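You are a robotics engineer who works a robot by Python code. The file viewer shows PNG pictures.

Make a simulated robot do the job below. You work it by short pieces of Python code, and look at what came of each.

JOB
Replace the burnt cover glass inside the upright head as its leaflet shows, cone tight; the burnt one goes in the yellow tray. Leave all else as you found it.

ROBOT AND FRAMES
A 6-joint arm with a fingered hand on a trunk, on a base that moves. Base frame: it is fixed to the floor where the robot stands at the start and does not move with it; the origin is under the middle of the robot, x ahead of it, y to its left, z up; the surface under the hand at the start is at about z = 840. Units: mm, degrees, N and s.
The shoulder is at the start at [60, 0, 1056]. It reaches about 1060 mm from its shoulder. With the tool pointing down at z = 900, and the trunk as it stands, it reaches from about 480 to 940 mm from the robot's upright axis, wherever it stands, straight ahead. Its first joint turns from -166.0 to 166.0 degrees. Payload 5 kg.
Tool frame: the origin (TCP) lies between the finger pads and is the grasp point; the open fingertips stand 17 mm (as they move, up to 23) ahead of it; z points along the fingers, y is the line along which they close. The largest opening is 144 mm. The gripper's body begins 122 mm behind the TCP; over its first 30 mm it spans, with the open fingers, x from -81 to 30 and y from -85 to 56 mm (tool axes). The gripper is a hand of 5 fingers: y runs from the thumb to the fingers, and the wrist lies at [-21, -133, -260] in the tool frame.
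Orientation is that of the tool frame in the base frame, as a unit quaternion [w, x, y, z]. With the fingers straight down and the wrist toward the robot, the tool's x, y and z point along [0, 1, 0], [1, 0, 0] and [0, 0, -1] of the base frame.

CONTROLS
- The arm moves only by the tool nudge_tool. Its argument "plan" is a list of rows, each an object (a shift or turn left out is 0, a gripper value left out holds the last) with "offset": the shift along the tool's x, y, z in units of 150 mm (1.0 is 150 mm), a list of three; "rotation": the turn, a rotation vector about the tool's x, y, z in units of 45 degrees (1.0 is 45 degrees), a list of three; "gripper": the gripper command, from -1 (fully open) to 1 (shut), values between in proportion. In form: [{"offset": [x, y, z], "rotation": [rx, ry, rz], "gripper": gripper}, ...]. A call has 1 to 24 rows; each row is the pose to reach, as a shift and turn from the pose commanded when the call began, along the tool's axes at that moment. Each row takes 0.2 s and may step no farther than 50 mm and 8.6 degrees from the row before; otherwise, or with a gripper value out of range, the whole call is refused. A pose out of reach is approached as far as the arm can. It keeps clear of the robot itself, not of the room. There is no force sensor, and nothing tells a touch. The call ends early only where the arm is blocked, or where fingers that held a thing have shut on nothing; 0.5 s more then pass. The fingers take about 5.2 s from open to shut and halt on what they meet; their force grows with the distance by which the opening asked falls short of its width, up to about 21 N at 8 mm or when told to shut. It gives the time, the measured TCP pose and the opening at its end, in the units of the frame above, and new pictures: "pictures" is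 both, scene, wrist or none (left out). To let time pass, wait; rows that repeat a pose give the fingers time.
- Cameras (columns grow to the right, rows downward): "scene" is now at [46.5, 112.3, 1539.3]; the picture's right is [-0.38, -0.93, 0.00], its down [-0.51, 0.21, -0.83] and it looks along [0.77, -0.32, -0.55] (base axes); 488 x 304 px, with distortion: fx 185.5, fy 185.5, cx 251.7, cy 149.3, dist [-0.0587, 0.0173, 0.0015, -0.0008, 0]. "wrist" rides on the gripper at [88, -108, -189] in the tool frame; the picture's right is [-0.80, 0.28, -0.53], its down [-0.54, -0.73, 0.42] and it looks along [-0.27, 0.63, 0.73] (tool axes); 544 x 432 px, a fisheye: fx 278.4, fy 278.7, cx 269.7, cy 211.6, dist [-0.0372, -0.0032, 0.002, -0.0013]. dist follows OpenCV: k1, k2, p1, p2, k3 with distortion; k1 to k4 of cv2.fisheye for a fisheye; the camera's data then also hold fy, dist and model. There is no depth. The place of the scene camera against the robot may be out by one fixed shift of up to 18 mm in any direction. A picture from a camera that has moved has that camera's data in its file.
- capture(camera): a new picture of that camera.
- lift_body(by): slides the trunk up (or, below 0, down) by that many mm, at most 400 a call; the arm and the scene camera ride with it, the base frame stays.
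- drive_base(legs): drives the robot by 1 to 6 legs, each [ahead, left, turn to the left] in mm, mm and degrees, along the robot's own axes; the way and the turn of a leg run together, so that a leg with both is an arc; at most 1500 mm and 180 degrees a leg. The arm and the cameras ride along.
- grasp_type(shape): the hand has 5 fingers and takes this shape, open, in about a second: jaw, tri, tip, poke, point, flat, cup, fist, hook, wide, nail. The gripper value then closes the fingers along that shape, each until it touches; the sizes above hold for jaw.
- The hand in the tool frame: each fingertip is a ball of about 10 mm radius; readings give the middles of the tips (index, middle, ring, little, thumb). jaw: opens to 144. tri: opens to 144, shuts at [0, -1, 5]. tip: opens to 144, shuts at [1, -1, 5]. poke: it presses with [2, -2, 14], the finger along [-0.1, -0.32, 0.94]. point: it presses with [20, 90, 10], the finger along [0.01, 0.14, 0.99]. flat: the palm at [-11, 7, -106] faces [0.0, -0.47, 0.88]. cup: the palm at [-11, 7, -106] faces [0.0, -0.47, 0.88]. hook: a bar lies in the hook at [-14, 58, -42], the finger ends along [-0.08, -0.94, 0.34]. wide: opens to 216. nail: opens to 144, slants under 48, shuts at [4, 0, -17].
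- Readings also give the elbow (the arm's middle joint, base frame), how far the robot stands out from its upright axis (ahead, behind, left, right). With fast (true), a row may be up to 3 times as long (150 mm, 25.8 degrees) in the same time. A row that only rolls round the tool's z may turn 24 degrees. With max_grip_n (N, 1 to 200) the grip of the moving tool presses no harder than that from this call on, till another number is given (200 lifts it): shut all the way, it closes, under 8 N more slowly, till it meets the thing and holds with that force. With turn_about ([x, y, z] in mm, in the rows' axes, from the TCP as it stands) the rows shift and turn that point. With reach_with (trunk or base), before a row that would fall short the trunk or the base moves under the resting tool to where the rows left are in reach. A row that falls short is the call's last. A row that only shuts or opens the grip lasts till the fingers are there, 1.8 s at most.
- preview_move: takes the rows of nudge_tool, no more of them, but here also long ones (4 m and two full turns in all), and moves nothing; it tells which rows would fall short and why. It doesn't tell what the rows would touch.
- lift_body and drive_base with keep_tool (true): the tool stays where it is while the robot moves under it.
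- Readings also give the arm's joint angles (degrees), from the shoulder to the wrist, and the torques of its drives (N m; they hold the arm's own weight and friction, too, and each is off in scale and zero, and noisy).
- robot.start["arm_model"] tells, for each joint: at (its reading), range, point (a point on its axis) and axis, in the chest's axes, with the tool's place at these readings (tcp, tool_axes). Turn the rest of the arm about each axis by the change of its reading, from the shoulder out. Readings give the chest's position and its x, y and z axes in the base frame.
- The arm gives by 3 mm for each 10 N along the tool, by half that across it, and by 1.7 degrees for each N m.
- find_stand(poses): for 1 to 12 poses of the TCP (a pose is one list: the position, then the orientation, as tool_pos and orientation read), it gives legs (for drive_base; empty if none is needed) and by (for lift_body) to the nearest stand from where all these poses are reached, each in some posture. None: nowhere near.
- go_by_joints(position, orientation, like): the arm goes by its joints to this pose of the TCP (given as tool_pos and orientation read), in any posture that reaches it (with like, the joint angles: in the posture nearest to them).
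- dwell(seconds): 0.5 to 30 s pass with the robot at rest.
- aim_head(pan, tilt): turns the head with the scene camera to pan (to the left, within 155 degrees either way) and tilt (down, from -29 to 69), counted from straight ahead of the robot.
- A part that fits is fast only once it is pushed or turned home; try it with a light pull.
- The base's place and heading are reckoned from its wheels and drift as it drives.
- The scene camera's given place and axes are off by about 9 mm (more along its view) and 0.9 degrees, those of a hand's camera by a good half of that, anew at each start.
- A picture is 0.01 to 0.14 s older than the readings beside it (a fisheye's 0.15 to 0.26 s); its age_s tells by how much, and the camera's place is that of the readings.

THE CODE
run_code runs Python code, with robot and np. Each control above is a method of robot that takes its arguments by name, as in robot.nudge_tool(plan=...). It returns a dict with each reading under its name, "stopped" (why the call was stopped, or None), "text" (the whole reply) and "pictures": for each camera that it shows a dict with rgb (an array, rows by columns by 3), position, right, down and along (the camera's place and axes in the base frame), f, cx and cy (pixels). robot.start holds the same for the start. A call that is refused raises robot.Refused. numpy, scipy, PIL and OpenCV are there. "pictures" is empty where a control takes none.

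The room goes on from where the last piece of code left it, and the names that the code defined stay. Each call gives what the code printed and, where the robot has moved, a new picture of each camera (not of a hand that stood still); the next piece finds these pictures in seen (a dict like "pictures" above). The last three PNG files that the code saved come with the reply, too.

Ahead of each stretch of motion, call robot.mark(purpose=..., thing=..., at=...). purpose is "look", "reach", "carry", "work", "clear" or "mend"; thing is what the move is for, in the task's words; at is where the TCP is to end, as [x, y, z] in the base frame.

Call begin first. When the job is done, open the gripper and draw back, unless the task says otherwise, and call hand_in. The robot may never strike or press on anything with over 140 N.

Request:
begin()

```text
The code runs in /workdir/runs/start0.
t: 0.0
tool_pos: [467.6, -226.4, 1153.9]
orientation: [0.0, 0.707, 0.708, 0.0]
width: 143.7
shape: jaw
fingertips: [[9.4, 80.3, 4.7], [-16.1, 81.7, 6.0], [-39.0, 83.1, 0.0], [-60.4, 79.9, -26.0], [0.3, -83.3, 2.5]]
joint angles: [42.1, -13.3, 0.0, 107.9, 8.7, 69.8, -70.1]
joint torques: [1.19, -15.73, -0.31, -16.98, 1.88, -0.78, -0.23]
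elbow: [28.5, 30.4, 1409.9]
trunk travel left (down, up): [-465.0, 125.0]
robot x, y, heading: [-0.3, -1.5, -0.0]
stands out: [575.0, 319.0, 319.0, 319.0]
chest position: [-0.4, 0.3, 1056.8]
chest axes: [[1.0, 0.0, -0.0003], [0.0, 1.0, 0.0001], [0.0003, -0.0001, 1.0]]
head pan, tilt: [-22.2, 33.4]
at 0 s; pictures: scene, wrist
```

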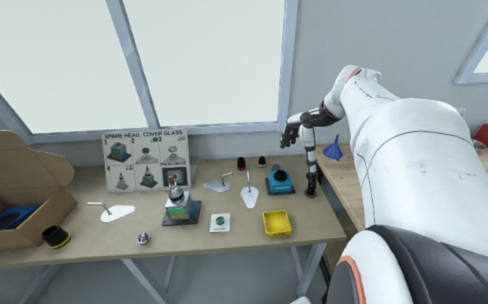

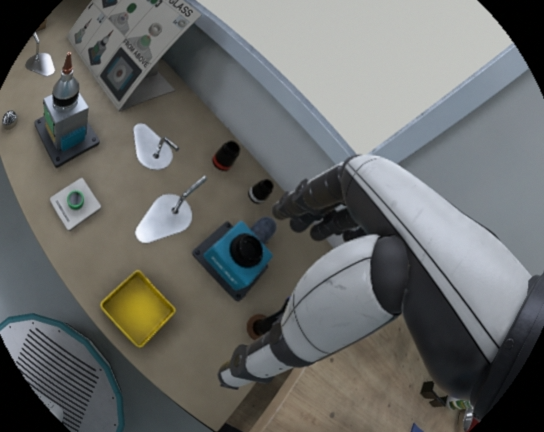

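```python
from PIL import Image
import cv2
print(robot.start.keys())
print(robot.start['arm_model'])
for k,v in robot.start['pictures'].items():
    print(k,{a:b for a,b in v.items() if a!='rgb'})
def up(rgb,name,box=None,s=4):
    im=Image.fromarray(rgb)
    if box: im=im.crop(box)
    im=im.resize((int(im.width*s),int(im.height*s)),Image.BICUBIC); im.save(name)
P=robot.start['pictures']
up(P['scene']['rgb'],'a.png',(80,110,340,270),5)
up(P['scene']['rgb'],'b.png',(95,120,200,200),12)
up(P['wrist']['rgb'],'c.png',(0,0,300,360),4)
```

```text
dict_keys(['stopped', 'text', 't', 'tool_pos', 'orientation', 'width', 'shape', 'fingertips', 'joint angles', 'joint torques', 'elbow', 'trunk travel left (down, up)', 'robot x, y, heading', 'stands out', 'chest position', 'chest axes', 'head pan, tilt', 'pictures', 'arm_model'])
{'at': [42.11, -13.32, 0.0, 107.91, 8.69, 69.79, -70.12], 'range': [[-164.0, 164.0], [-84.0, 118.0], [0.0, 0.0], [2.0, 147.0], [-164.0, 164.0], [-164.0, 164.0], [-172.0, 172.0]], 'point': [[59.7, 0.1, -171.4], [59.7, 0.1, 0.3], [41.5, 16.5, 103.5], [27.4, 29.2, 353.5], [126.8, -60.6, 382.0], [333.1, -247.1, 359.8], [375.2, -247.1, 303.9]], 'axis': [[0.0003, -0.0001, -1.0], [0.6705, 0.7419, 0.0001], [0.0, 0.0, 0.0], [0.6705, 0.7419, 0.0001], [0.7395, -0.6684, -0.0798], [0.9516, 0.2937, 0.0906], [0.6019, -0.0007, -0.7986]], 'slides': [False, False, False, False, False, False, False], 'tcp': [466.4, -226.0, 99.6], 'tool_axes': [[0.0008, 1.0, -0.0003], [1.0, -0.0008, 0.0001], [0.0001, -0.0003, -1.0]]}
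scene {'position': array([  46.5,  112.3, 1539.3]), 'right': array([-0.3779, -0.9259,  0.    ]), 'down': array([-0.5105,  0.2083, -0.8343]), 'along': array([ 0.7724, -0.3153, -0.5513]), 'f': 185.5, 'cx': 251.7, 'cy': 149.3, 'fy': 185.5, 'dist': array([-0.0587,  0.0173,  0.0015, -0.0008,  0.    ]), 'model': 'radial', 'age_s': 0.053}
wrist {'position': array([ 359.8, -137.5, 1343.3]), 'right': array([ 0.283 , -0.7966,  0.5342]), 'down': array([-0.7259, -0.5419, -0.4234]), 'along': array([ 0.6269, -0.268 , -0.7316]), 'f': 278.4, 'cx': 269.7, 'cy': 211.6, 'fy': 278.7, 'dist': array([-0.0372, -0.0032,  0.002 , -0.0013]), 'model': 'fisheye', 'age_s': 0.205}
at 0 s; pictures: a.png, b.png, c.png
```

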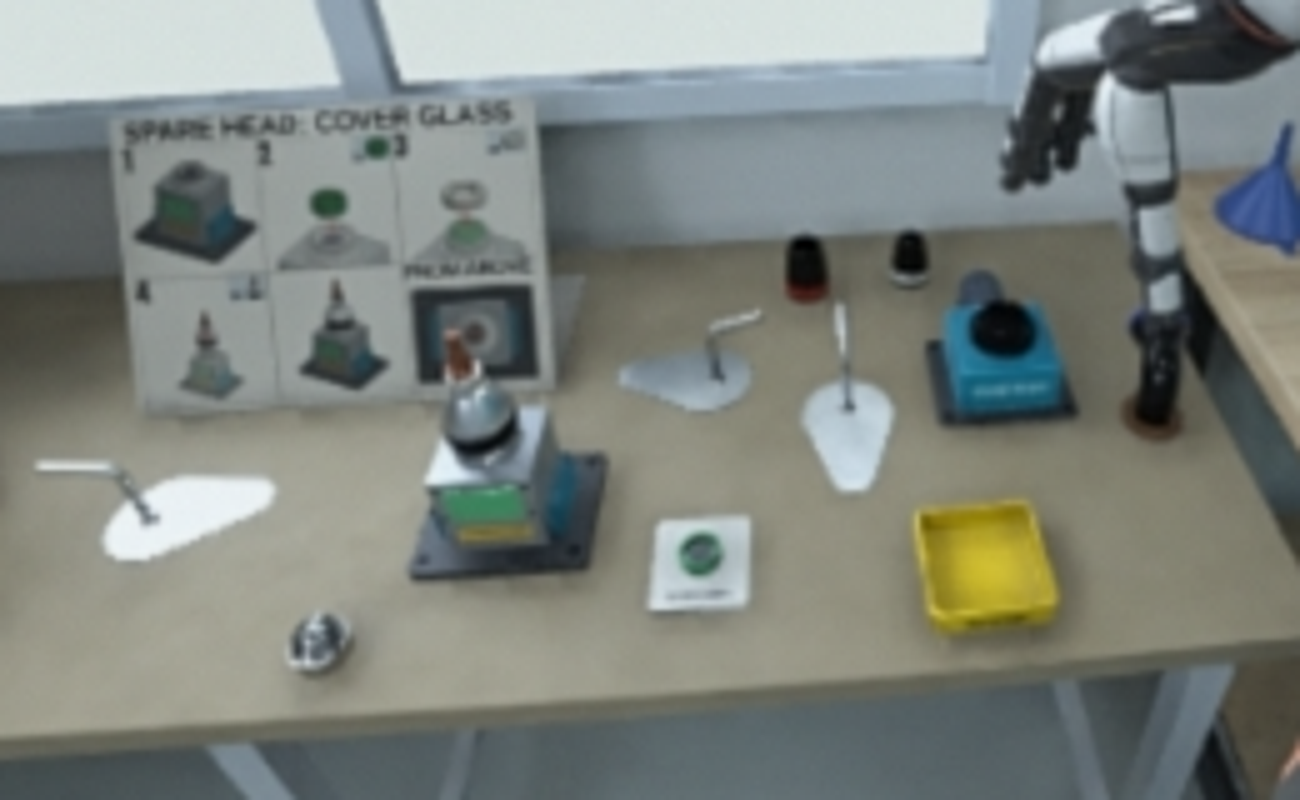

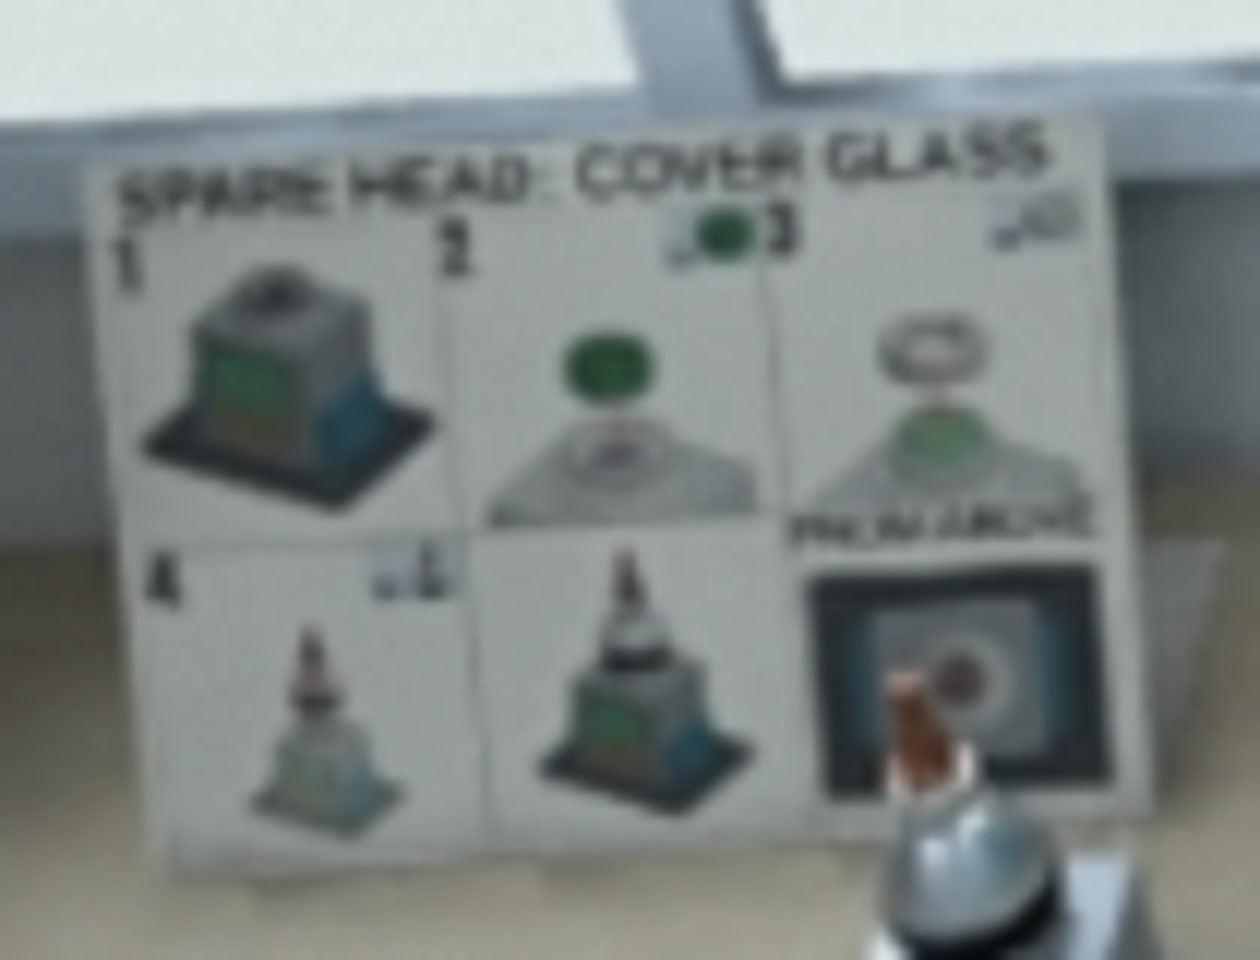

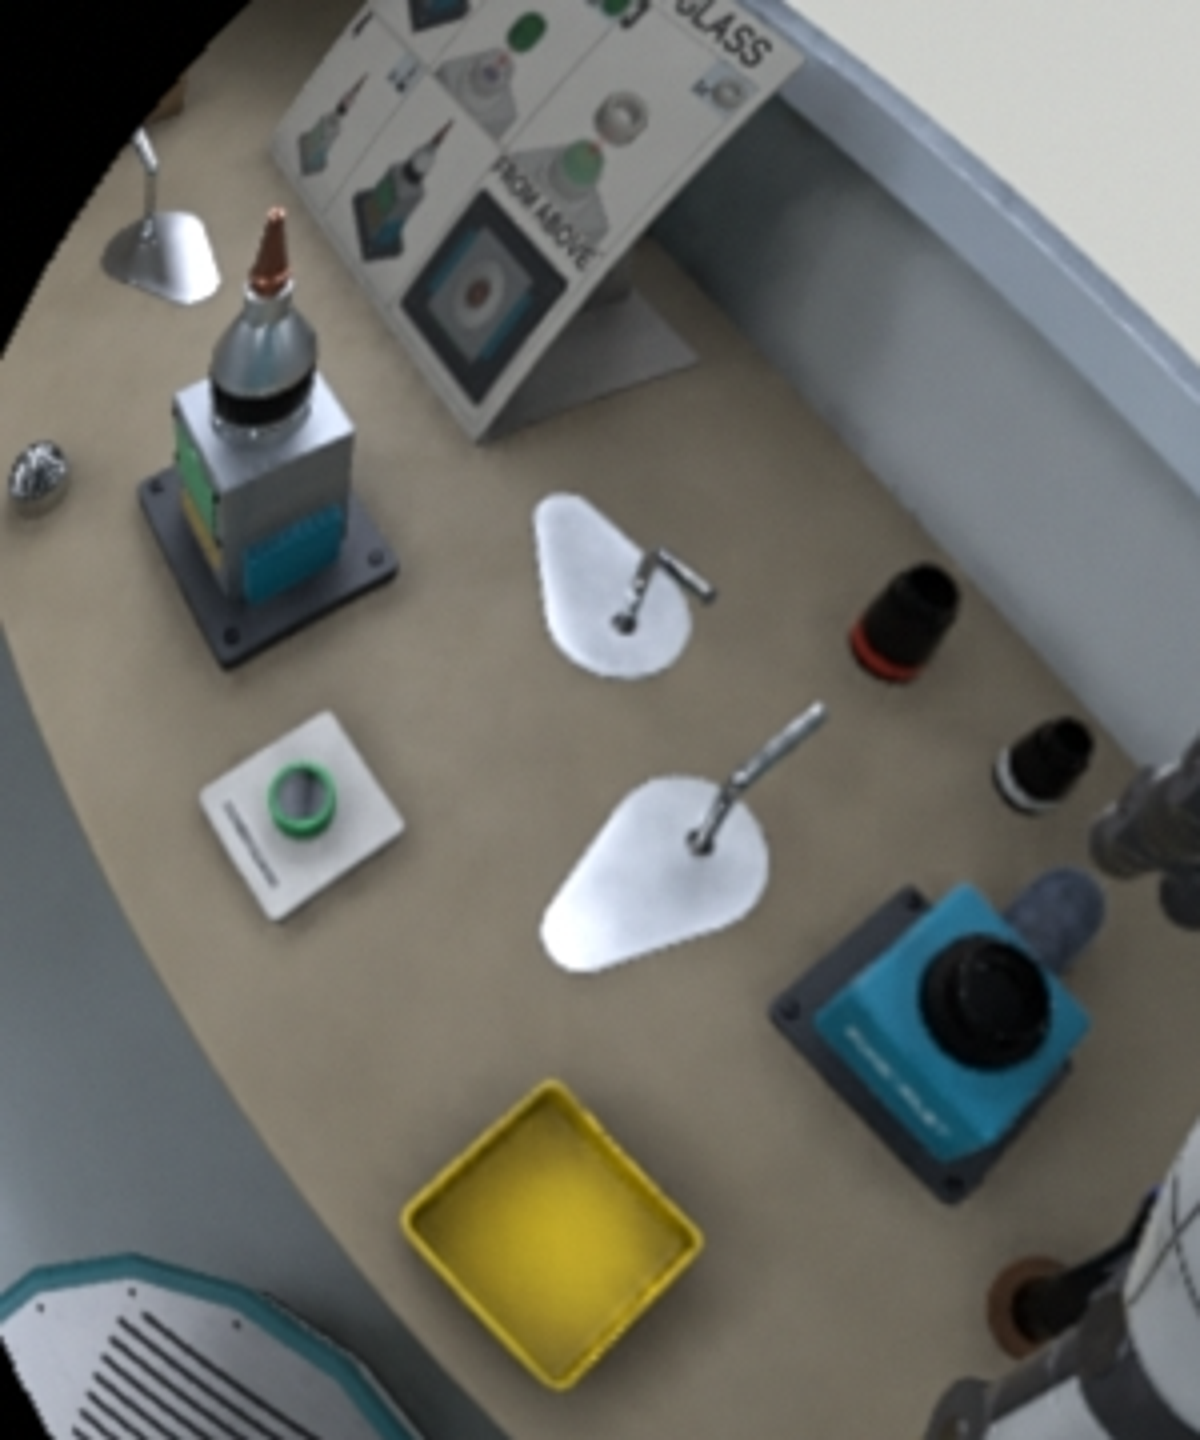

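```python
from scipy.spatial.transform import Rotation as Rot
np.set_printoptions(precision=2,suppress=True,linewidth=160)
def Kof(c): return np.array([[c['f'],0,c['cx']],[0,c.get('fy',c['f']),c['cy']],[0,0,1.]])
def Rc(c): return np.array([c['right'],c['down'],c['along']]).T
def ray(c,u,v):
    p=np.array([[[u,v]]],float)
    if c['model']=='fisheye': n=cv2.fisheye.undistortPoints(p,Kof(c),np.array(c['dist'],float))[0,0]
    else: n=cv2.undistortPointsIter(p,Kof(c),np.array(c['dist'],float),None,None,(3,100,1e-9))[0,0] if hasattr(cv2,'undistortPointsIter') else cv2.undistortPoints(p,Kof(c),np.array(c['dist'],float))[0,0]
    d=Rc(c)@np.array([n[0],n[1],1.]); return d/np.linalg.norm(d)
def proj(c,Pts):
    X=(np.atleast_2d(Pts)-c['position'])@Rc(c)
    X=X.reshape(-1,1,3).astype(float)
    if c['model']=='fisheye': uv=cv2.fisheye.projectPoints(X,np.zeros(3),np.zeros(3),Kof(c),np.array(c['dist'],float))[0]
    else: uv=cv2.projectPoints(X,np.zeros(3),np.zeros(3),Kof(c),np.array(c['dist'],float))[0]
    return uv.reshape(-1,2)
def onz(c,u,v,z):
    d=ray(c,u,v); return c['position']+d*(z-c['position'][2])/d[2]
def tri(obs):
    A=np.zeros((3,3));b=np.zeros(3)
    for c,u,v in obs:
        d=ray(c,u,v);M=np.eye(3)-np.outer(d,d);A+=M;b+=M@c['position']
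    X=np.linalg.solve(A,b)
    return X,[float(np.linalg.norm(np.cross(X-c['position'],ray(c,u,v)))) for c,u,v in obs]
S0,W0=P['scene'],P['wrist']
def a2(x,y): return (80+x/5-.5,110+y/5-.5)
def c2(x,y): return (x/4-.5,y/4-.5)
pairs={'tip':((452,333),(277,212)),'glass':((701,550),(302,795)),'plate FR':((590,565),(228,660)),'plate BR':((606,455),(398,565)),'plate FL':((412,572),(140,487)),
'pad FR':((749,606),(277,918)),'pad FL':((648,610),(201,797)),'pad BR':((750,516),(404,825)),'pad BL':((657,520),(328,712)),
'tray BL':((915,510),(552,1082)),'tray BR':((1030,502),(702,1243)),'tray FR':((1058,600),(560,1388)),'tray FL':((933,612),(404,1220)),
'top FR':((532,484),(221,490)),'top FL':((428,484),(176,395)),'top BR':((549,408),(353,428)),'leaf BR':((555,388),(479,440)),'leaf TR':((535,97),(803,57)),'egg':((320,642),(38,477)),'iron1':((718,376),(624,622)),'iron2':((848,406),(700,842)),'iron1 end':((760,314),(712,597)),'iron2 end':((840,305),(822,708))}
for k,(a,c) in pairs.items():
    print(k,*tri([(S0,*a2(*a)),(W0,*c2(*c))]))
```

```text
tip [ 659.02  201.85 1053.87] [7.807301242589082, 7.8073012425889665]
glass [537.55  51.49 867.66] [5.7424293918871285, 5.742429391887091]
plate FR [573.96 142.84 848.65] [3.6171786218666493, 3.6171786218666577]
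plate BR [683.41 108.43 851.28] [7.200689019832808, 7.20068901983278]
plate FL [622.83 285.55 844.68] [5.776324173924267, 5.776324173924327]
pad FR [485.38  27.94 851.66] [3.6211767726675235, 3.621176772667359]
pad FL [511.03 103.45 848.62] [6.734608359379796, 6.734608359379812]
pad BR [559.27   2.37 862.18] [6.067561617911639, 6.067561617911547]
pad BL [588.47  77.53 854.22] [8.765573872005778, 8.765573872005605]
tray BL [ 487.18 -122.3   897.82] [6.008666535844969, 6.008666535845148]
tray BR [ 455.51 -208.28  906.7 ] [1.5467215312585232, 1.5467215312584932]
tray FR [ 373.46 -183.78  898.99] [0.1278011098021087, 0.12780110980214401]
tray FL [403.34 -97.35 889.51] [4.380474180723995, 4.380474180724177]
top FR [602.06 171.32 933.07] [4.099734425067011, 4.09973442506695]
top FL [632.41 250.58 930.69] [6.445984948349475, 6.445984948349311]
top BR [677.99 147.39 934.62] [6.604670425785141, 6.604670425785134]
leaf BR [801.16 143.06 840.31] [9.154334925002654, 9.154334925002743]
leaf TR [ 962.01  103.02 1093.71] [8.592732142668028, 8.592732142667849]
egg [582.94 356.32 843.59] [5.272300416066866, 5.272300416067144]
iron1 [736.38 -17.62 858.37] [9.626992042988961, 9.626992042988856]
iron2 [ 638.26 -122.47  872.24] [7.710043752304216, 7.710043752304055]
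iron1 end [716.17 -62.01 942.18] [10.465415259368823, 10.46541525936884]
iron2 end [ 688.9  -136.1   952.43] [10.461761204120291, 10.461761204120243]
at 0 s; pictures: none, as the robot has not moved
```

```python
robot.mark(purpose="look",thing="upright head and its leaflet",at=[467.6,-226.4,1153.9])
r=robot.aim_head(pan=5,tilt=45)
print(r['text'])
S1=r['pictures']['scene']
print({a:b for a,b in S1.items() if a!='rgb'})
def cap(cam,n=4):
    cs=[robot.capture(camera=cam)['pictures'][cam] for i in range(n)]
    c=dict(cs[-1]); c['rgb']=np.mean([x['rgb'].astype(float) for x in cs],0).round().astype(np.uint8); return c
S1=cap('scene',6)
up(S1['rgb'],'a.png',None,3)
up(S1['rgb'],'b.png',(170,60,370,220),6)
```

```text
t: 1.3
tool_pos: [467.6, -226.4, 1153.9]
orientation: [0.0, 0.707, 0.708, 0.0]
width: 143.7
shape: jaw
fingertips: [[9.4, 80.3, 4.7], [-16.1, 81.7, 6.0], [-39.0, 83.1, 0.0], [-60.4, 79.9, -26.0], [0.3, -83.3, 2.5]]
joint angles: [42.1, -13.3, 0.0, 107.9, 8.7, 69.8, -70.1]
joint torques: [1.47, -15.56, 0.26, -16.66, 1.87, -0.77, -0.13]
elbow: [28.5, 30.4, 1409.9]
trunk travel left (down, up): [-465.0, 125.0]
robot x, y, heading: [-0.3, -1.5, -0.0]
stands out: [575.0, 319.0, 319.0, 319.0]
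chest position: [-0.4, 0.3, 1056.8]
chest axes: [[1.0, 0.0, -0.0003], [0.0, 1.0, 0.0001], [0.0003, -0.0001, 1.0]]
head pan, tilt: [4.9, 44.9]
{'position': array([  43.3,  164.4, 1517.5]), 'right': array([ 0.09, -1.  , -0.  ]), 'down': array([-0.7 , -0.06, -0.71]), 'along': array([ 0.71,  0.06, -0.71]), 'f': 185.5, 'cx': 251.7, 'cy': 149.3, 'fy': 185.5, 'dist': array([-0.06,  0.02,  0.  , -0.  ,  0.  ]), 'model': 'radial', 'age_s': 0.035}
at 1 s; pictures: scene, wrist, a.png, b.png
```

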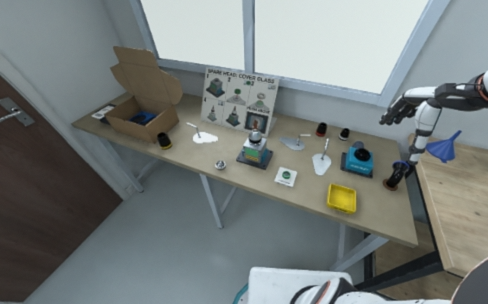

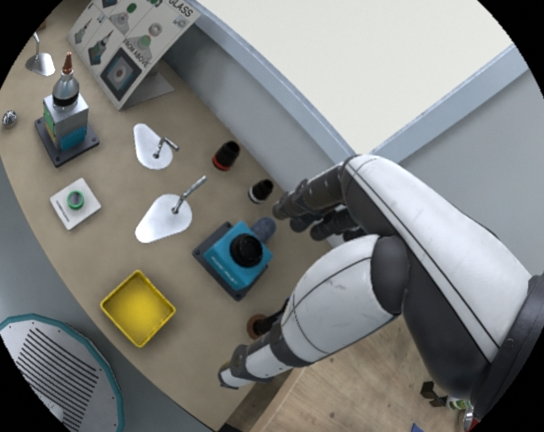

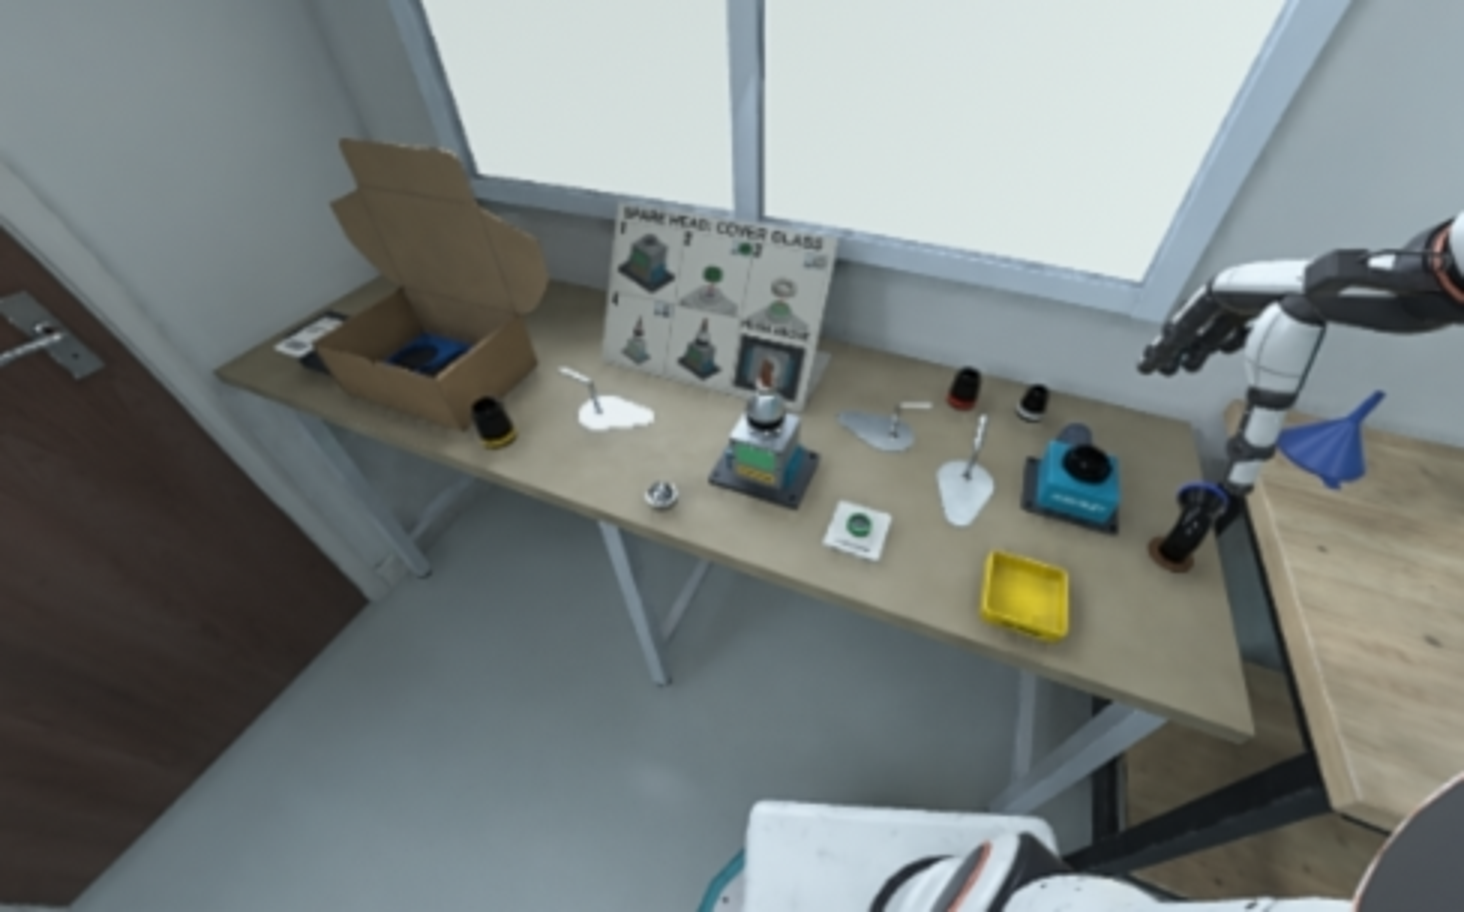

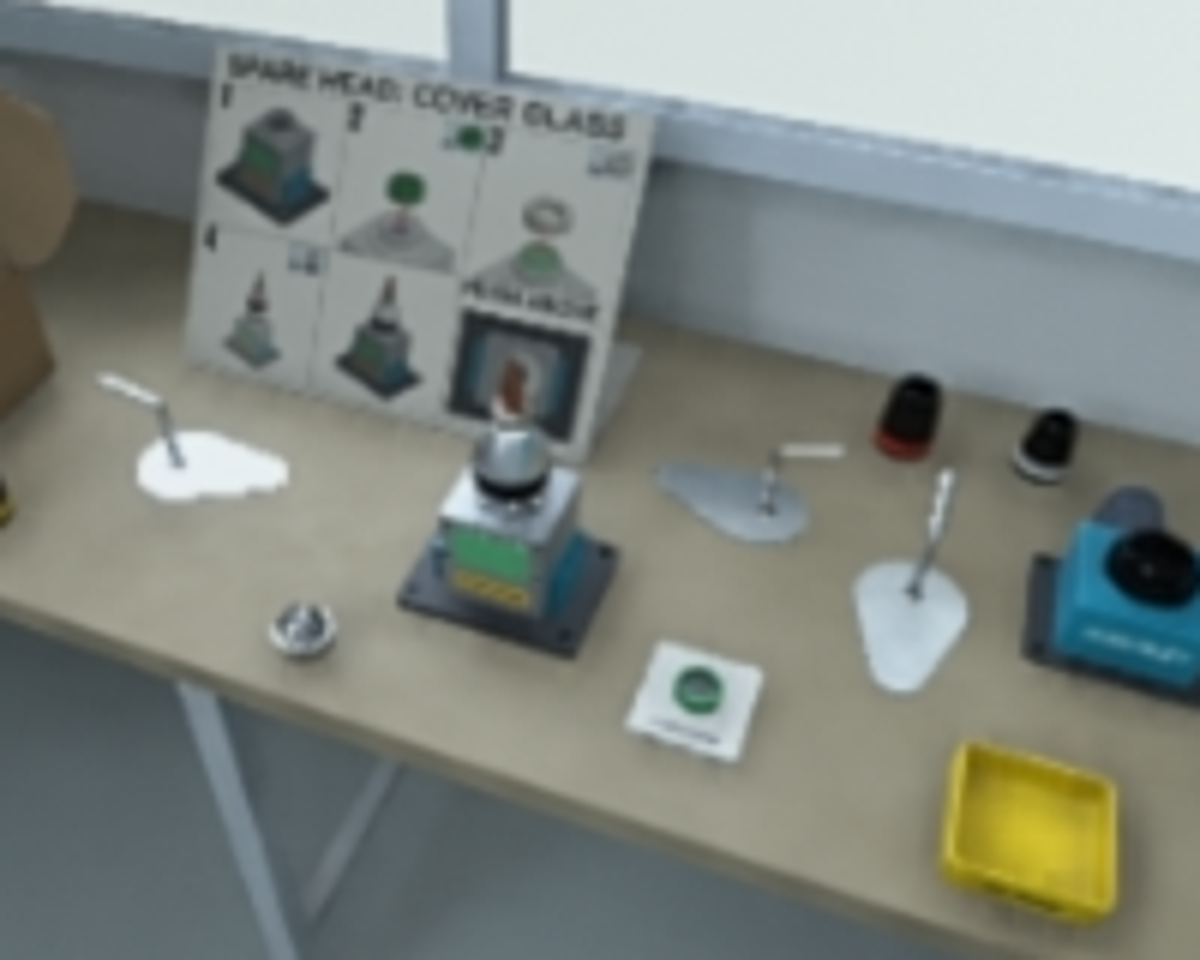

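```python
from scipy.optimize import least_squares
AM=robot.start['arm_model']
q0=np.array(AM['at']);JP=np.array(AM['point']);JA=np.array(AM['axis']);RG=np.array(AM['range'])
TA=np.array(AM['tool_axes']).T
idx=[0,1,3,4,5,6]
def fk(q,allp=False):
    R=np.eye(3);t=np.zeros(3);pts=[]
    for i in idx:
        pts.append(R@JP[i]+t)
        Ri=Rot.from_rotvec(JA[i]/np.linalg.norm(JA[i])*np.radians(q[i]-q0[i])).as_matrix()
        ti=JP[i]-Ri@JP[i]
        t=R@ti+t;R=R@Ri
    if allp: return np.array(pts)
    return R@np.array(AM['tcp'])+t,R@TA
R0=np.array([[0,1,0],[1,0,0],[0,0,-1.]]).T
def Ry(yaw,tilt=0): return Rot.from_euler('z',yaw,degrees=True).as_matrix()@R0@Rot.from_euler('x',tilt,degrees=True).as_matrix()
def ik(p,R,qi,chest=np.array([0,0,1056.])):
    def res(x):
        q=np.zeros(7);q[idx]=x
        pp,RR=fk(q)
        return np.r_[pp+chest-p,Rot.from_matrix(RR@R.T).as_rotvec()*300]
    s=least_squares(res,np.clip(np.array(qi)[idx],RG[idx,0]+.01,RG[idx,1]-.01),bounds=(RG[idx,0],RG[idx,1]))
    q=np.zeros(7);q[idx]=s.x
    return q,np.linalg.norm(s.fun)
for p in ([645,200,965],):
  for ch in (1056,):
    p=np.array(p,float)
    qq,e=ik(p,Ry(0),q0,np.array([0,0,ch]))
    for sg in (1,-1):
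        q=qq
        for yaw in range(0,200,15):
            q,e=ik(p,Ry(sg*yaw),q,np.array([0,0,ch]))
            print(sg*yaw,q,round(e,1),fk(q,True)[4]+[0,0,ch])
            if e>5:break
```

```text
0 [-21.55  11.77   0.   107.97 -36.28  32.58  34.3 ] 0.0 [ 511.76  178.8  1225.22]
15 [-17.4   11.5    0.   108.31 -10.46  26.94  -1.56] 0.0 [ 521.8   145.01 1225.22]
30 [-13.44  12.95   0.   106.43  14.73  30.79 -41.59] 0.0 [ 540.24  114.96 1225.22]
45 [-10.15  15.92   0.   102.47  25.67  41.24 -70.63] 0.0 [ 565.82   90.72 1225.21]
60 [ -7.82  20.1    0.    96.69  26.67  54.17 -91.09] 0.0 [ 596.8    73.94 1225.2 ]
75 [  -6.55   25.14    0.     89.4    22.81   67.88 -107.45] 0.0 [ 631.07   65.75 1225.19]
90 [  -6.26   30.77    0.     80.91   16.35   81.91 -122.16] 0.0 [ 666.29   66.7  1225.18]
105 [  -6.82   36.77    0.     71.47    8.02   96.27 -136.65] 0.0 [ 700.06   76.74 1225.17]
120 [  -8.07   43.01    0.     61.27   -2.2   111.22 -152.1 ] 0.0 [ 730.07   95.18 1225.16]
135 [  -9.85   49.43    0.     50.42  -15.14  127.38 -169.93] 0.0 [ 754.3   120.76 1225.16]
150 [ -13.9    45.76    0.     56.16  -17.88  121.95 -172.  ] 50.9 [ 729.65  166.01 1228.74]
0 [-21.55  11.77   0.   107.97 -36.28  32.58  34.3 ] 0.0 [ 511.76  178.8  1225.22]
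-15 [-25.35  13.71   0.   105.42 -50.81  44.02  55.68] 0.0 [ 510.8   214.02 1225.21]
-30 [-28.37  17.09   0.   100.87 -57.91  57.49  67.99] 0.0 [ 519.    248.29 1225.2 ]
-45 [-30.37  21.57   0.    94.59 -61.64  71.47  75.74] 0.0 [ 535.79  279.26 1225.2 ]
-60 [-31.33  26.81   0.    86.91 -64.05  85.54  80.97] 0.0 [ 560.02  304.83 1225.19]
-75 [-31.34  32.57   0.    78.1  -66.25  99.73  84.52] 0.0 [ 590.05  323.26 1225.19]
-90 [-30.55  38.65   0.    68.41 -69.01 114.29  86.69] 0.0 [ 623.82  333.28 1225.19]
-105 [-29.12  44.96   0.    58.   -73.18 129.76  87.2 ] 0.0 [ 659.04  334.22 1225.19]
-120 [-27.2   51.43   0.    46.96 -80.65 147.78  84.53] 0.0 [ 693.3   326.01 1225.19]
-135 [-24.96  55.22   0.    40.34 -87.99 164.    82.72] 6.4 [ 716.86  306.15 1225.18]
at 1 s; pictures: none, as the robot has not moved
```

```python
from scipy.spatial.transform import Slerp
def q2R(q): return Rot.from_quat([q[1],q[2],q[3],q[0]]).as_matrix()
class St: pass
C=St(); C.p=np.array(robot.start['tool_pos'],float); C.R=q2R(robot.start['orientation']); C.last=robot.start; C.W=144.
def gv(w): return float(np.clip(1-2*w/C.W,-1,1))
def rows_of(poses):
    rows=[]
    for p,R,w in poses:
        row={'offset':(C.R.T@(np.array(p)-C.p)/150).tolist(),'rotation':(np.degrees(Rot.from_matrix(C.R.T@R).as_rotvec())/45).tolist()}
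        if w is not None: row['gripper']=gv(w)
        rows.append(row)
    return rows
def yawof(R): return np.degrees(np.arctan2(-R[0,0],R[1,0]))
def rep(r):
    R=q2R(r['orientation'])
    print('t',r['t'],'pos',r['tool_pos'],'cmd',C.p,'yaw %.1f'%yawof(R),'roterr',np.degrees(Rot.from_matrix(R@C.R.T).as_rotvec()),'w',r['width'],'stopped',r['stopped'])
    print('   q',r['joint angles'],'tq',r['joint torques'],'chest',r['chest position'])
def run(poses,quiet=False,**kw):
    for i in range(0,len(poses),24):
        ch=poses[i:i+24]
        r=robot.nudge_tool(plan=rows_of(ch),**kw)
        C.last=r
        if r['stopped']:
            print('STOPPED',r['text']); C.p=np.array(r['tool_pos'],float);C.R=q2R(r['orientation']); return r
        C.p=np.array(ch[-1][0],float);C.R=ch[-1][1]
    if not quiet: rep(r)
    return r
def seg(p0,Ra,p1,Rb,w0=None,w1=None,v=35,om=7,ease=True,nmin=1):
    p0=np.array(p0,float);p1=np.array(p1,float)
    rv=Rot.from_matrix(Rb@Ra.T).as_rotvec()
    k=max(np.linalg.norm(p1-p0)/v,np.degrees(np.linalg.norm(rv))/om)
    n=max(nmin,int(np.ceil(k+(1 if ease and k>2 else 0)-1e-9)))
    wts=np.ones(n)
    if ease and n>3: wts[0]=wts[-1]=.5
    ss=np.cumsum(wts)/wts.sum()
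    out=[]
    for s in ss:
        w=None if w1 is None else (w1 if w0 is None else w0+(w1-w0)*s)
        out.append((p0+(p1-p0)*s,Rot.from_rotvec(rv*s).as_matrix()@Ra,w))
    return out
def go(p,R=None,w=None,v=35,om=7,**kw):
    return run(seg(C.p,C.R,p,C.R if R is None else R,None,w,v,om),**kw)
V={}
def shot(name,n=3):
    c=cap('wrist',n); c['tp']=np.array(C.last['tool_pos'],float); c['tR']=q2R(C.last['orientation']); c['tips']=np.array(C.last['fingertips']); c['q']=C.last['joint angles']; c['cp']=C.p.copy(); c['cR']=C.R.copy(); V[name]=c; return c
shot('w0')
robot.mark(purpose="reach",thing="cone",at=[645,200,965])
go([580,40,1130],Ry(-15))
c=shot('w1'); up(c['rgb'],'a.png',None,2.5)
```

```text
t 3.9 pos [580.4, 40.4, 1130.2] cmd [ 580.   40. 1130.] yaw -15.0 roterr [0.02 0.16 0.05] w 143.8 stopped None
   q [-7.9, -9.8, 0.0, 108.0, -33.2, 56.7, 15.9] tq [0.6, -16.92, -0.17, -16.67, -0.5, -2.22, -0.31] chest [0.4, 0.4, 1055.9]
at 4 s; pictures: scene, wrist, a.png
```

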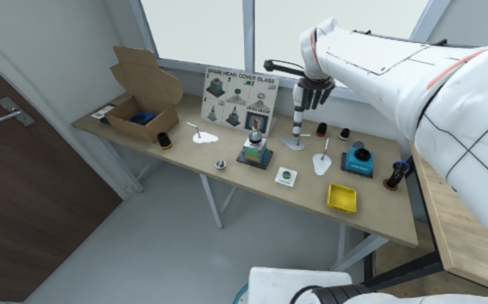

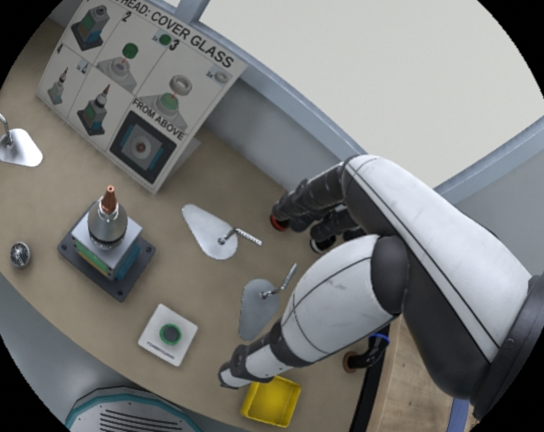

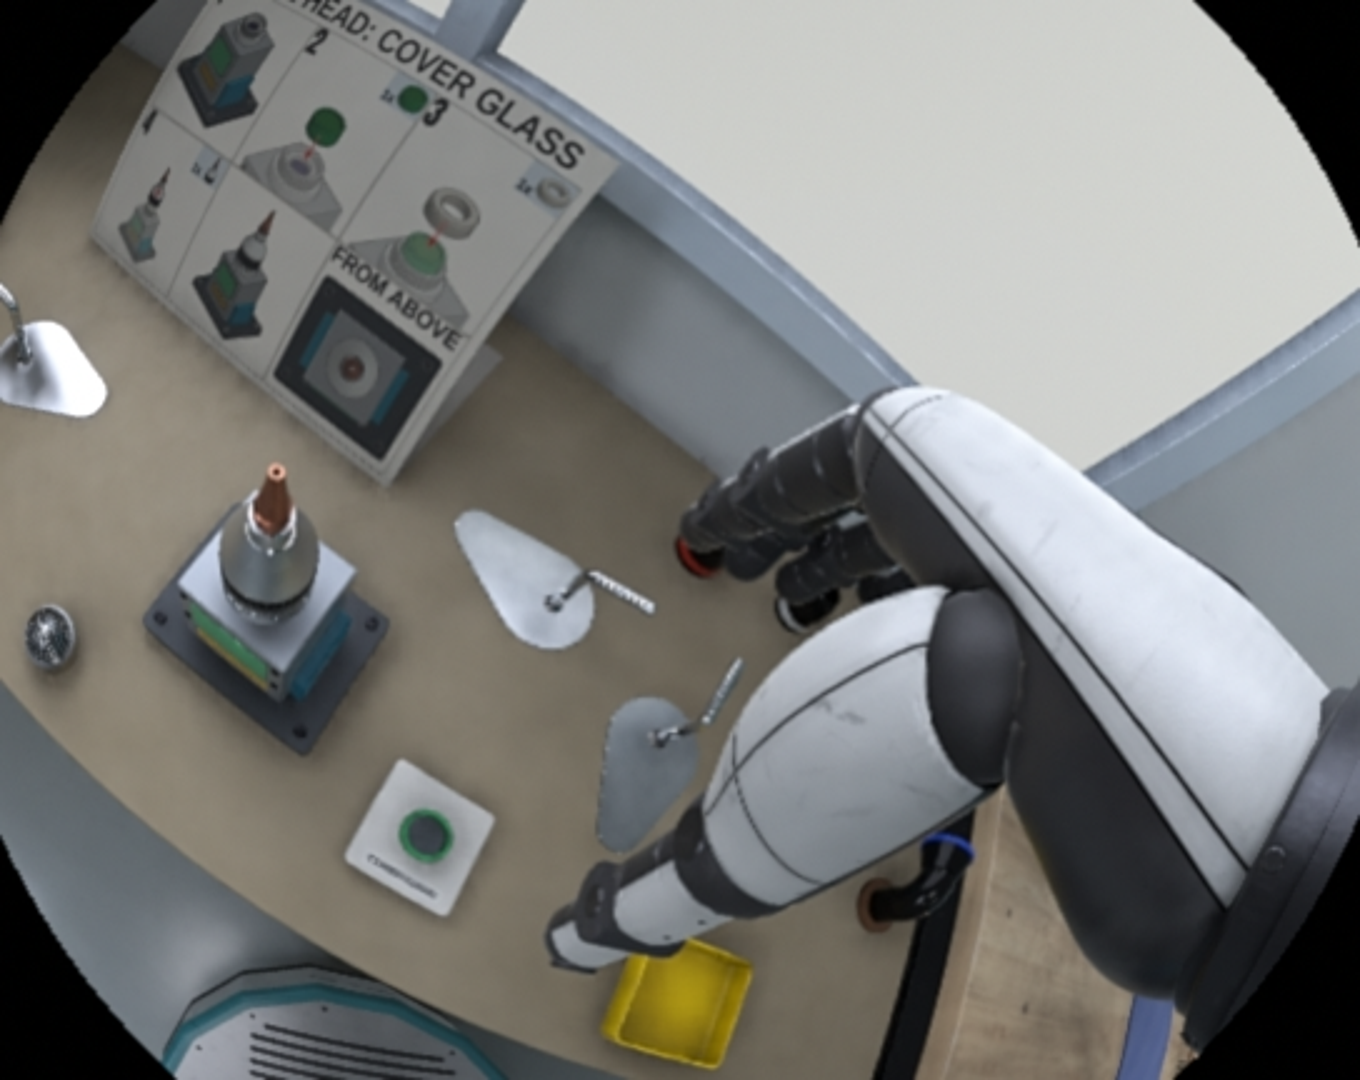

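```python
def virt(c,Pt,half,N=1000,upv=(0,0,1)):
    Pt=np.array(Pt,float);a=Pt-c['position'];D=np.linalg.norm(a);a/=D
    rt=np.cross(a,upv);rt/=np.linalg.norm(rt);dn=np.cross(a,rt)
    f=N/2*D/half
    u,v=np.meshgrid(np.arange(N),np.arange(N))
    d=a+((u.ravel()-N/2)/f)[:,None]*rt+((v.ravel()-N/2)/f)[:,None]*dn
    uv=fproj(c,c['position']+d*D).astype(np.float32).reshape(N,N,2)
    im=cv2.remap(c['rgb'],uv[...,0],uv[...,1],cv2.INTER_CUBIC)
    return dict(rgb=im,position=c['position'],right=rt,down=dn,along=a,f=f,fy=f,cx=N/2,cy=N/2,dist=np.zeros(5),model='radial',src=c)
def fproj(c,Pts):
    X=(np.atleast_2d(Pts)-c['position'])@Rc(c);k=c['dist']
    if c['model']=='fisheye':
        r=np.hypot(X[:,0],X[:,1])+1e-12;th=np.arctan2(r,X[:,2]);td=th*(1+k[0]*th**2+k[1]*th**4+k[2]*th**6+k[3]*th**8)
        x=X[:,0]/r*td;y=X[:,1]/r*td
    else:
        a=X[:,0]/X[:,2];b=X[:,1]/X[:,2];r2=a*a+b*b;g=1+k[0]*r2+k[1]*r2**2+k[4]*r2**3
        x=a*g+2*k[2]*a*b+k[3]*(r2+2*a*a);y=b*g+k[2]*(r2+2*b*b)+2*k[3]*a*b
    return np.c_[c['f']*x+c['cx'],c['fy']*y+c['cy']]
def back(vv,u,v): return fproj(vv['src'],vv['position']+300*ray(vv,u,v))[0]
c=shot('w1',8)
L=virt(c,[890,290,960],230,1200); Image.fromarray((255*(L['rgb']/255.)**.7).astype(np.uint8)).save('a.png')
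A=virt(V['w0'],[650,205,930],130,900);B=virt(c,[650,205,930],130,900)
Image.fromarray(np.hstack([A['rgb'],B['rgb']])).save('b.png')
for n in ('w0','w1'):
    c=V[n];print(c['tR'].T@(c['position']-c['tp']),'\n',c['tR'].T@Rc(c)*100)
```

```text
[  89.05 -107.67 -189.4 ] 
 [[-79.7  -54.09 -26.89]
 [ 28.19 -72.67  62.65]
 [-53.42  42.34  73.17]]
[  87.04 -108.05 -188.03] 
 [[-79.79 -54.04 -26.71]
 [ 28.09 -72.53  62.83]
 [-53.33  42.63  73.06]]
at 4 s; pictures: a.png, b.png
```

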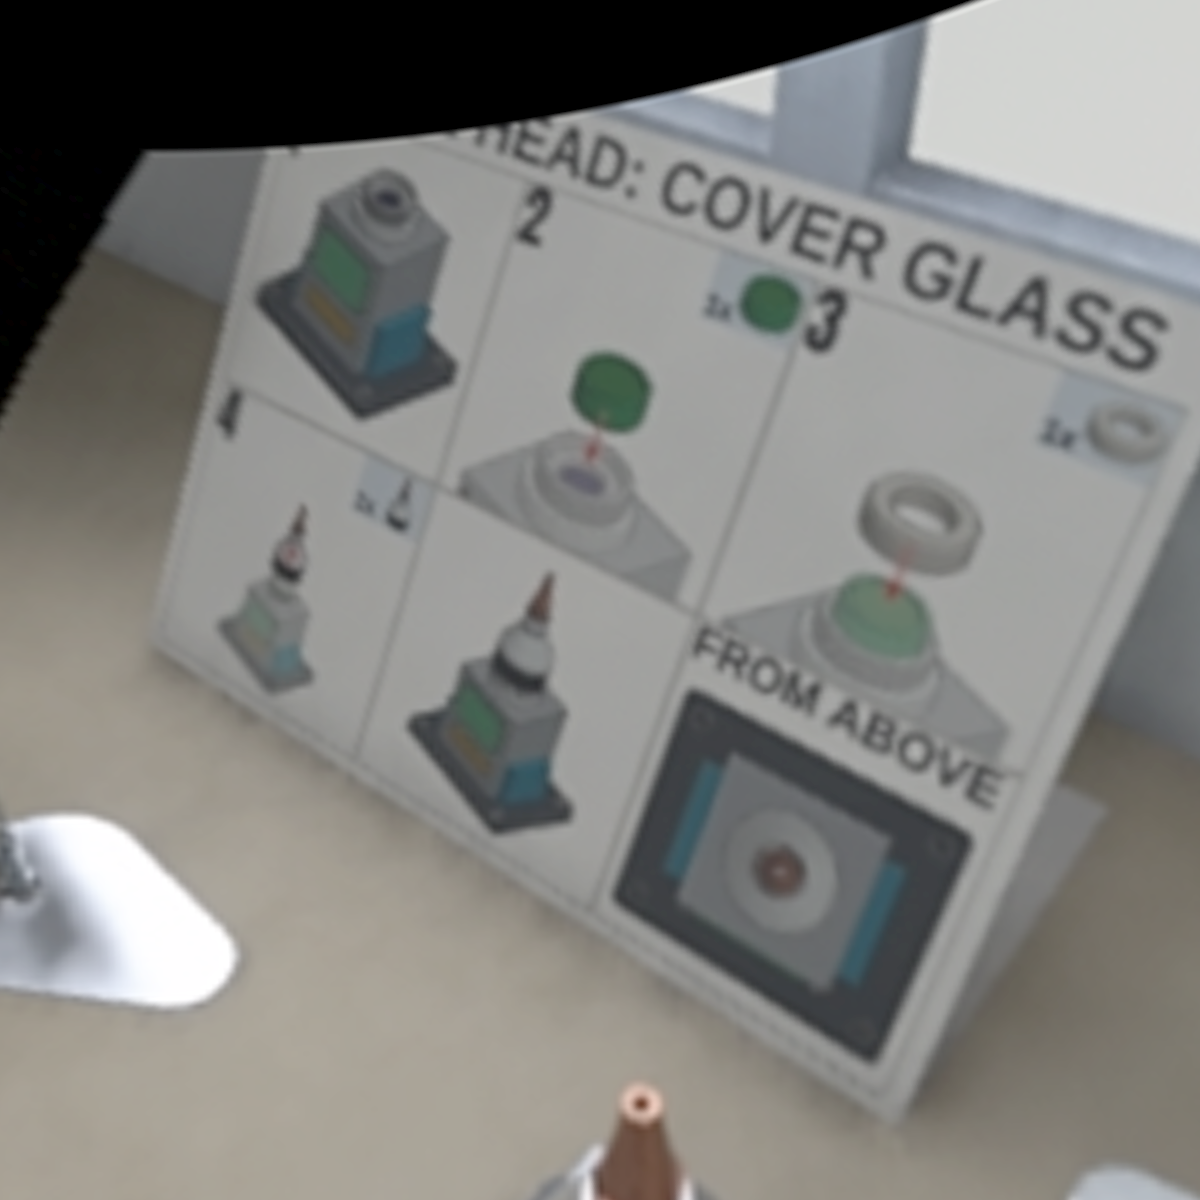

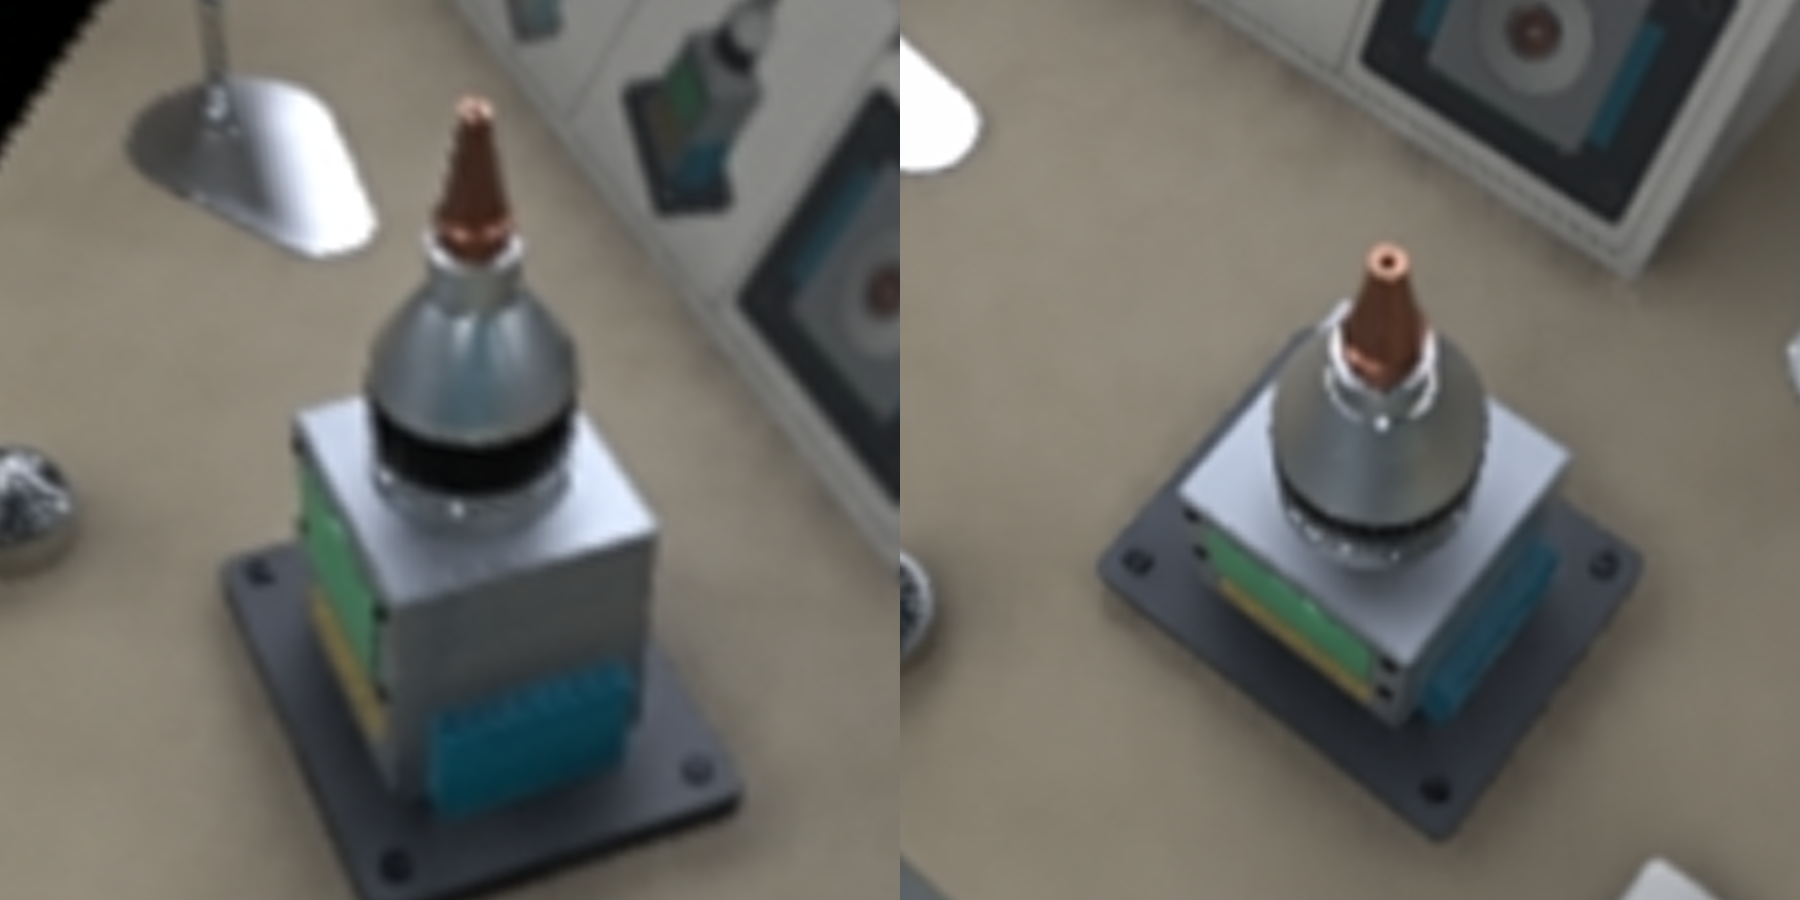

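```python
OBS={}
def add(view,vv,d,dx=0,dy=0):
    for k,(u,v) in d.items(): OBS.setdefault(k,{})[view]=back(vv,u-dx,v-dy)
add('w0',A,dict(tip=(474,109),tFL=(296,414),tFR=(392,604),tBR=(658,524),bFL=(260,571),bFR=(395,865),bBR=(697,770),s1=(381,612),s2=(384,692),s3=(298,445)))
add('w1',B,dict(tip=(1387,261),tFL=(1181,492),tFR=(1407,660),tBR=(1571,456),bFL=(1137,562),bFR=(1435,790),bBR=(1604,565),s1=(1389,664),s2=(1384,692),s3=(1191,514),s4=(1201,552)),900)
for k,o in OBS.items():
    if len(o)>1: print(k,*tri([(V[n],*uv) for n,uv in o.items()]))
```

```text
tip [ 647.24  194.75 1051.97] [1.6070796622192833, 1.6070796622193553]
tFL [622.99 245.33 931.38] [1.6553291974313258, 1.655329197431071]
tFR [598.02 169.45 929.25] [1.2462998587267402, 1.246299858726825]
tBR [670.65 143.38 931.81] [2.2044078663803917, 2.2044078663805413]
bFL [621.53 270.33 846.61] [2.0196428678241625, 2.019642867824188]
bFR [581.79 151.15 846.43] [1.6227312070334097, 1.6227312070332451]
bBR [673.03 120.14 845.05] [1.5567940328114216, 1.556794032811384]
s1 [597.24 173.95 922.81] [1.60167573031565, 1.601675730315489]
s2 [597.2  174.34 889.4 ] [1.9996291231167447, 1.999629123116698]
s3 [620.52 242.09 922.73] [1.831489104758275, 1.8314891047583384]
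at 4 s; pictures: none, as the robot has not moved
```

```python
robot.mark(purpose="reach",thing="cone",at=[647,194,963])
r=robot.grasp_type(shape='tri');C.last=r;print(r['fingertips'],r['width'])
go([615,130,1105],Ry(-65),w=110)
c=shot('w2',5)
go([647,194,1090],Ry(-110),w=100)
c=shot('w3',5);print(c['tips'])
A=virt(V['w2'],[647,194,930],130,900);B=virt(V['w3'],[647,194,930],130,900)
Image.fromarray(np.hstack([A['rgb'],B['rgb']])).save('b.png')
up(V['w2']['rgb'],'a.png',None,2.5);up(V['w3']['rgb'],'c.png',None,2.5)
```

```text
[[11.8, 81.7, 5.1], [-12.5, 81.8, 6.0], [-36.6, -11.0, -71.9], [-52.2, -12.5, -81.7], [0.3, -83.3, 2.5]] 142.0
t 7.8 pos [614.4, 129.6, 1107.2] cmd [ 615.  130. 1105.] yaw -64.8 roterr [-0.19  0.31  0.18] w 112.2 stopped None
   q [-26.8, 14.1, 0.0, 84.4, -68.8, 101.7, 64.8] tq [1.96, -24.49, 0.57, -14.03, -1.88, -1.14, -0.22] chest [0.7, 0.9, 1055.9]
t 9.7 pos [645.2, 190.0, 1090.1] cmd [ 647.  194. 1090.] yaw -106.8 roterr [ 0.03 -0.47  3.2 ] w 101.8 stopped None
   q [-28.1, 43.4, 0.0, 42.7, -102.5, 163.3, 53.1] tq [2.6, -32.12, -0.02, -12.03, -1.3, -1.42, -0.18] chest [1.8, 0.9, 1054.8]
[[ 11.7  59.7   6. ]
 [-13.6  60.9   6.1]
 [-34.5 -10.  -78. ]
 [-52.  -10.8 -87.5]
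 [ -0.1 -61.3   5.6]]
at 10 s; pictures: scene, wrist, b.png, a.png, c.png
```

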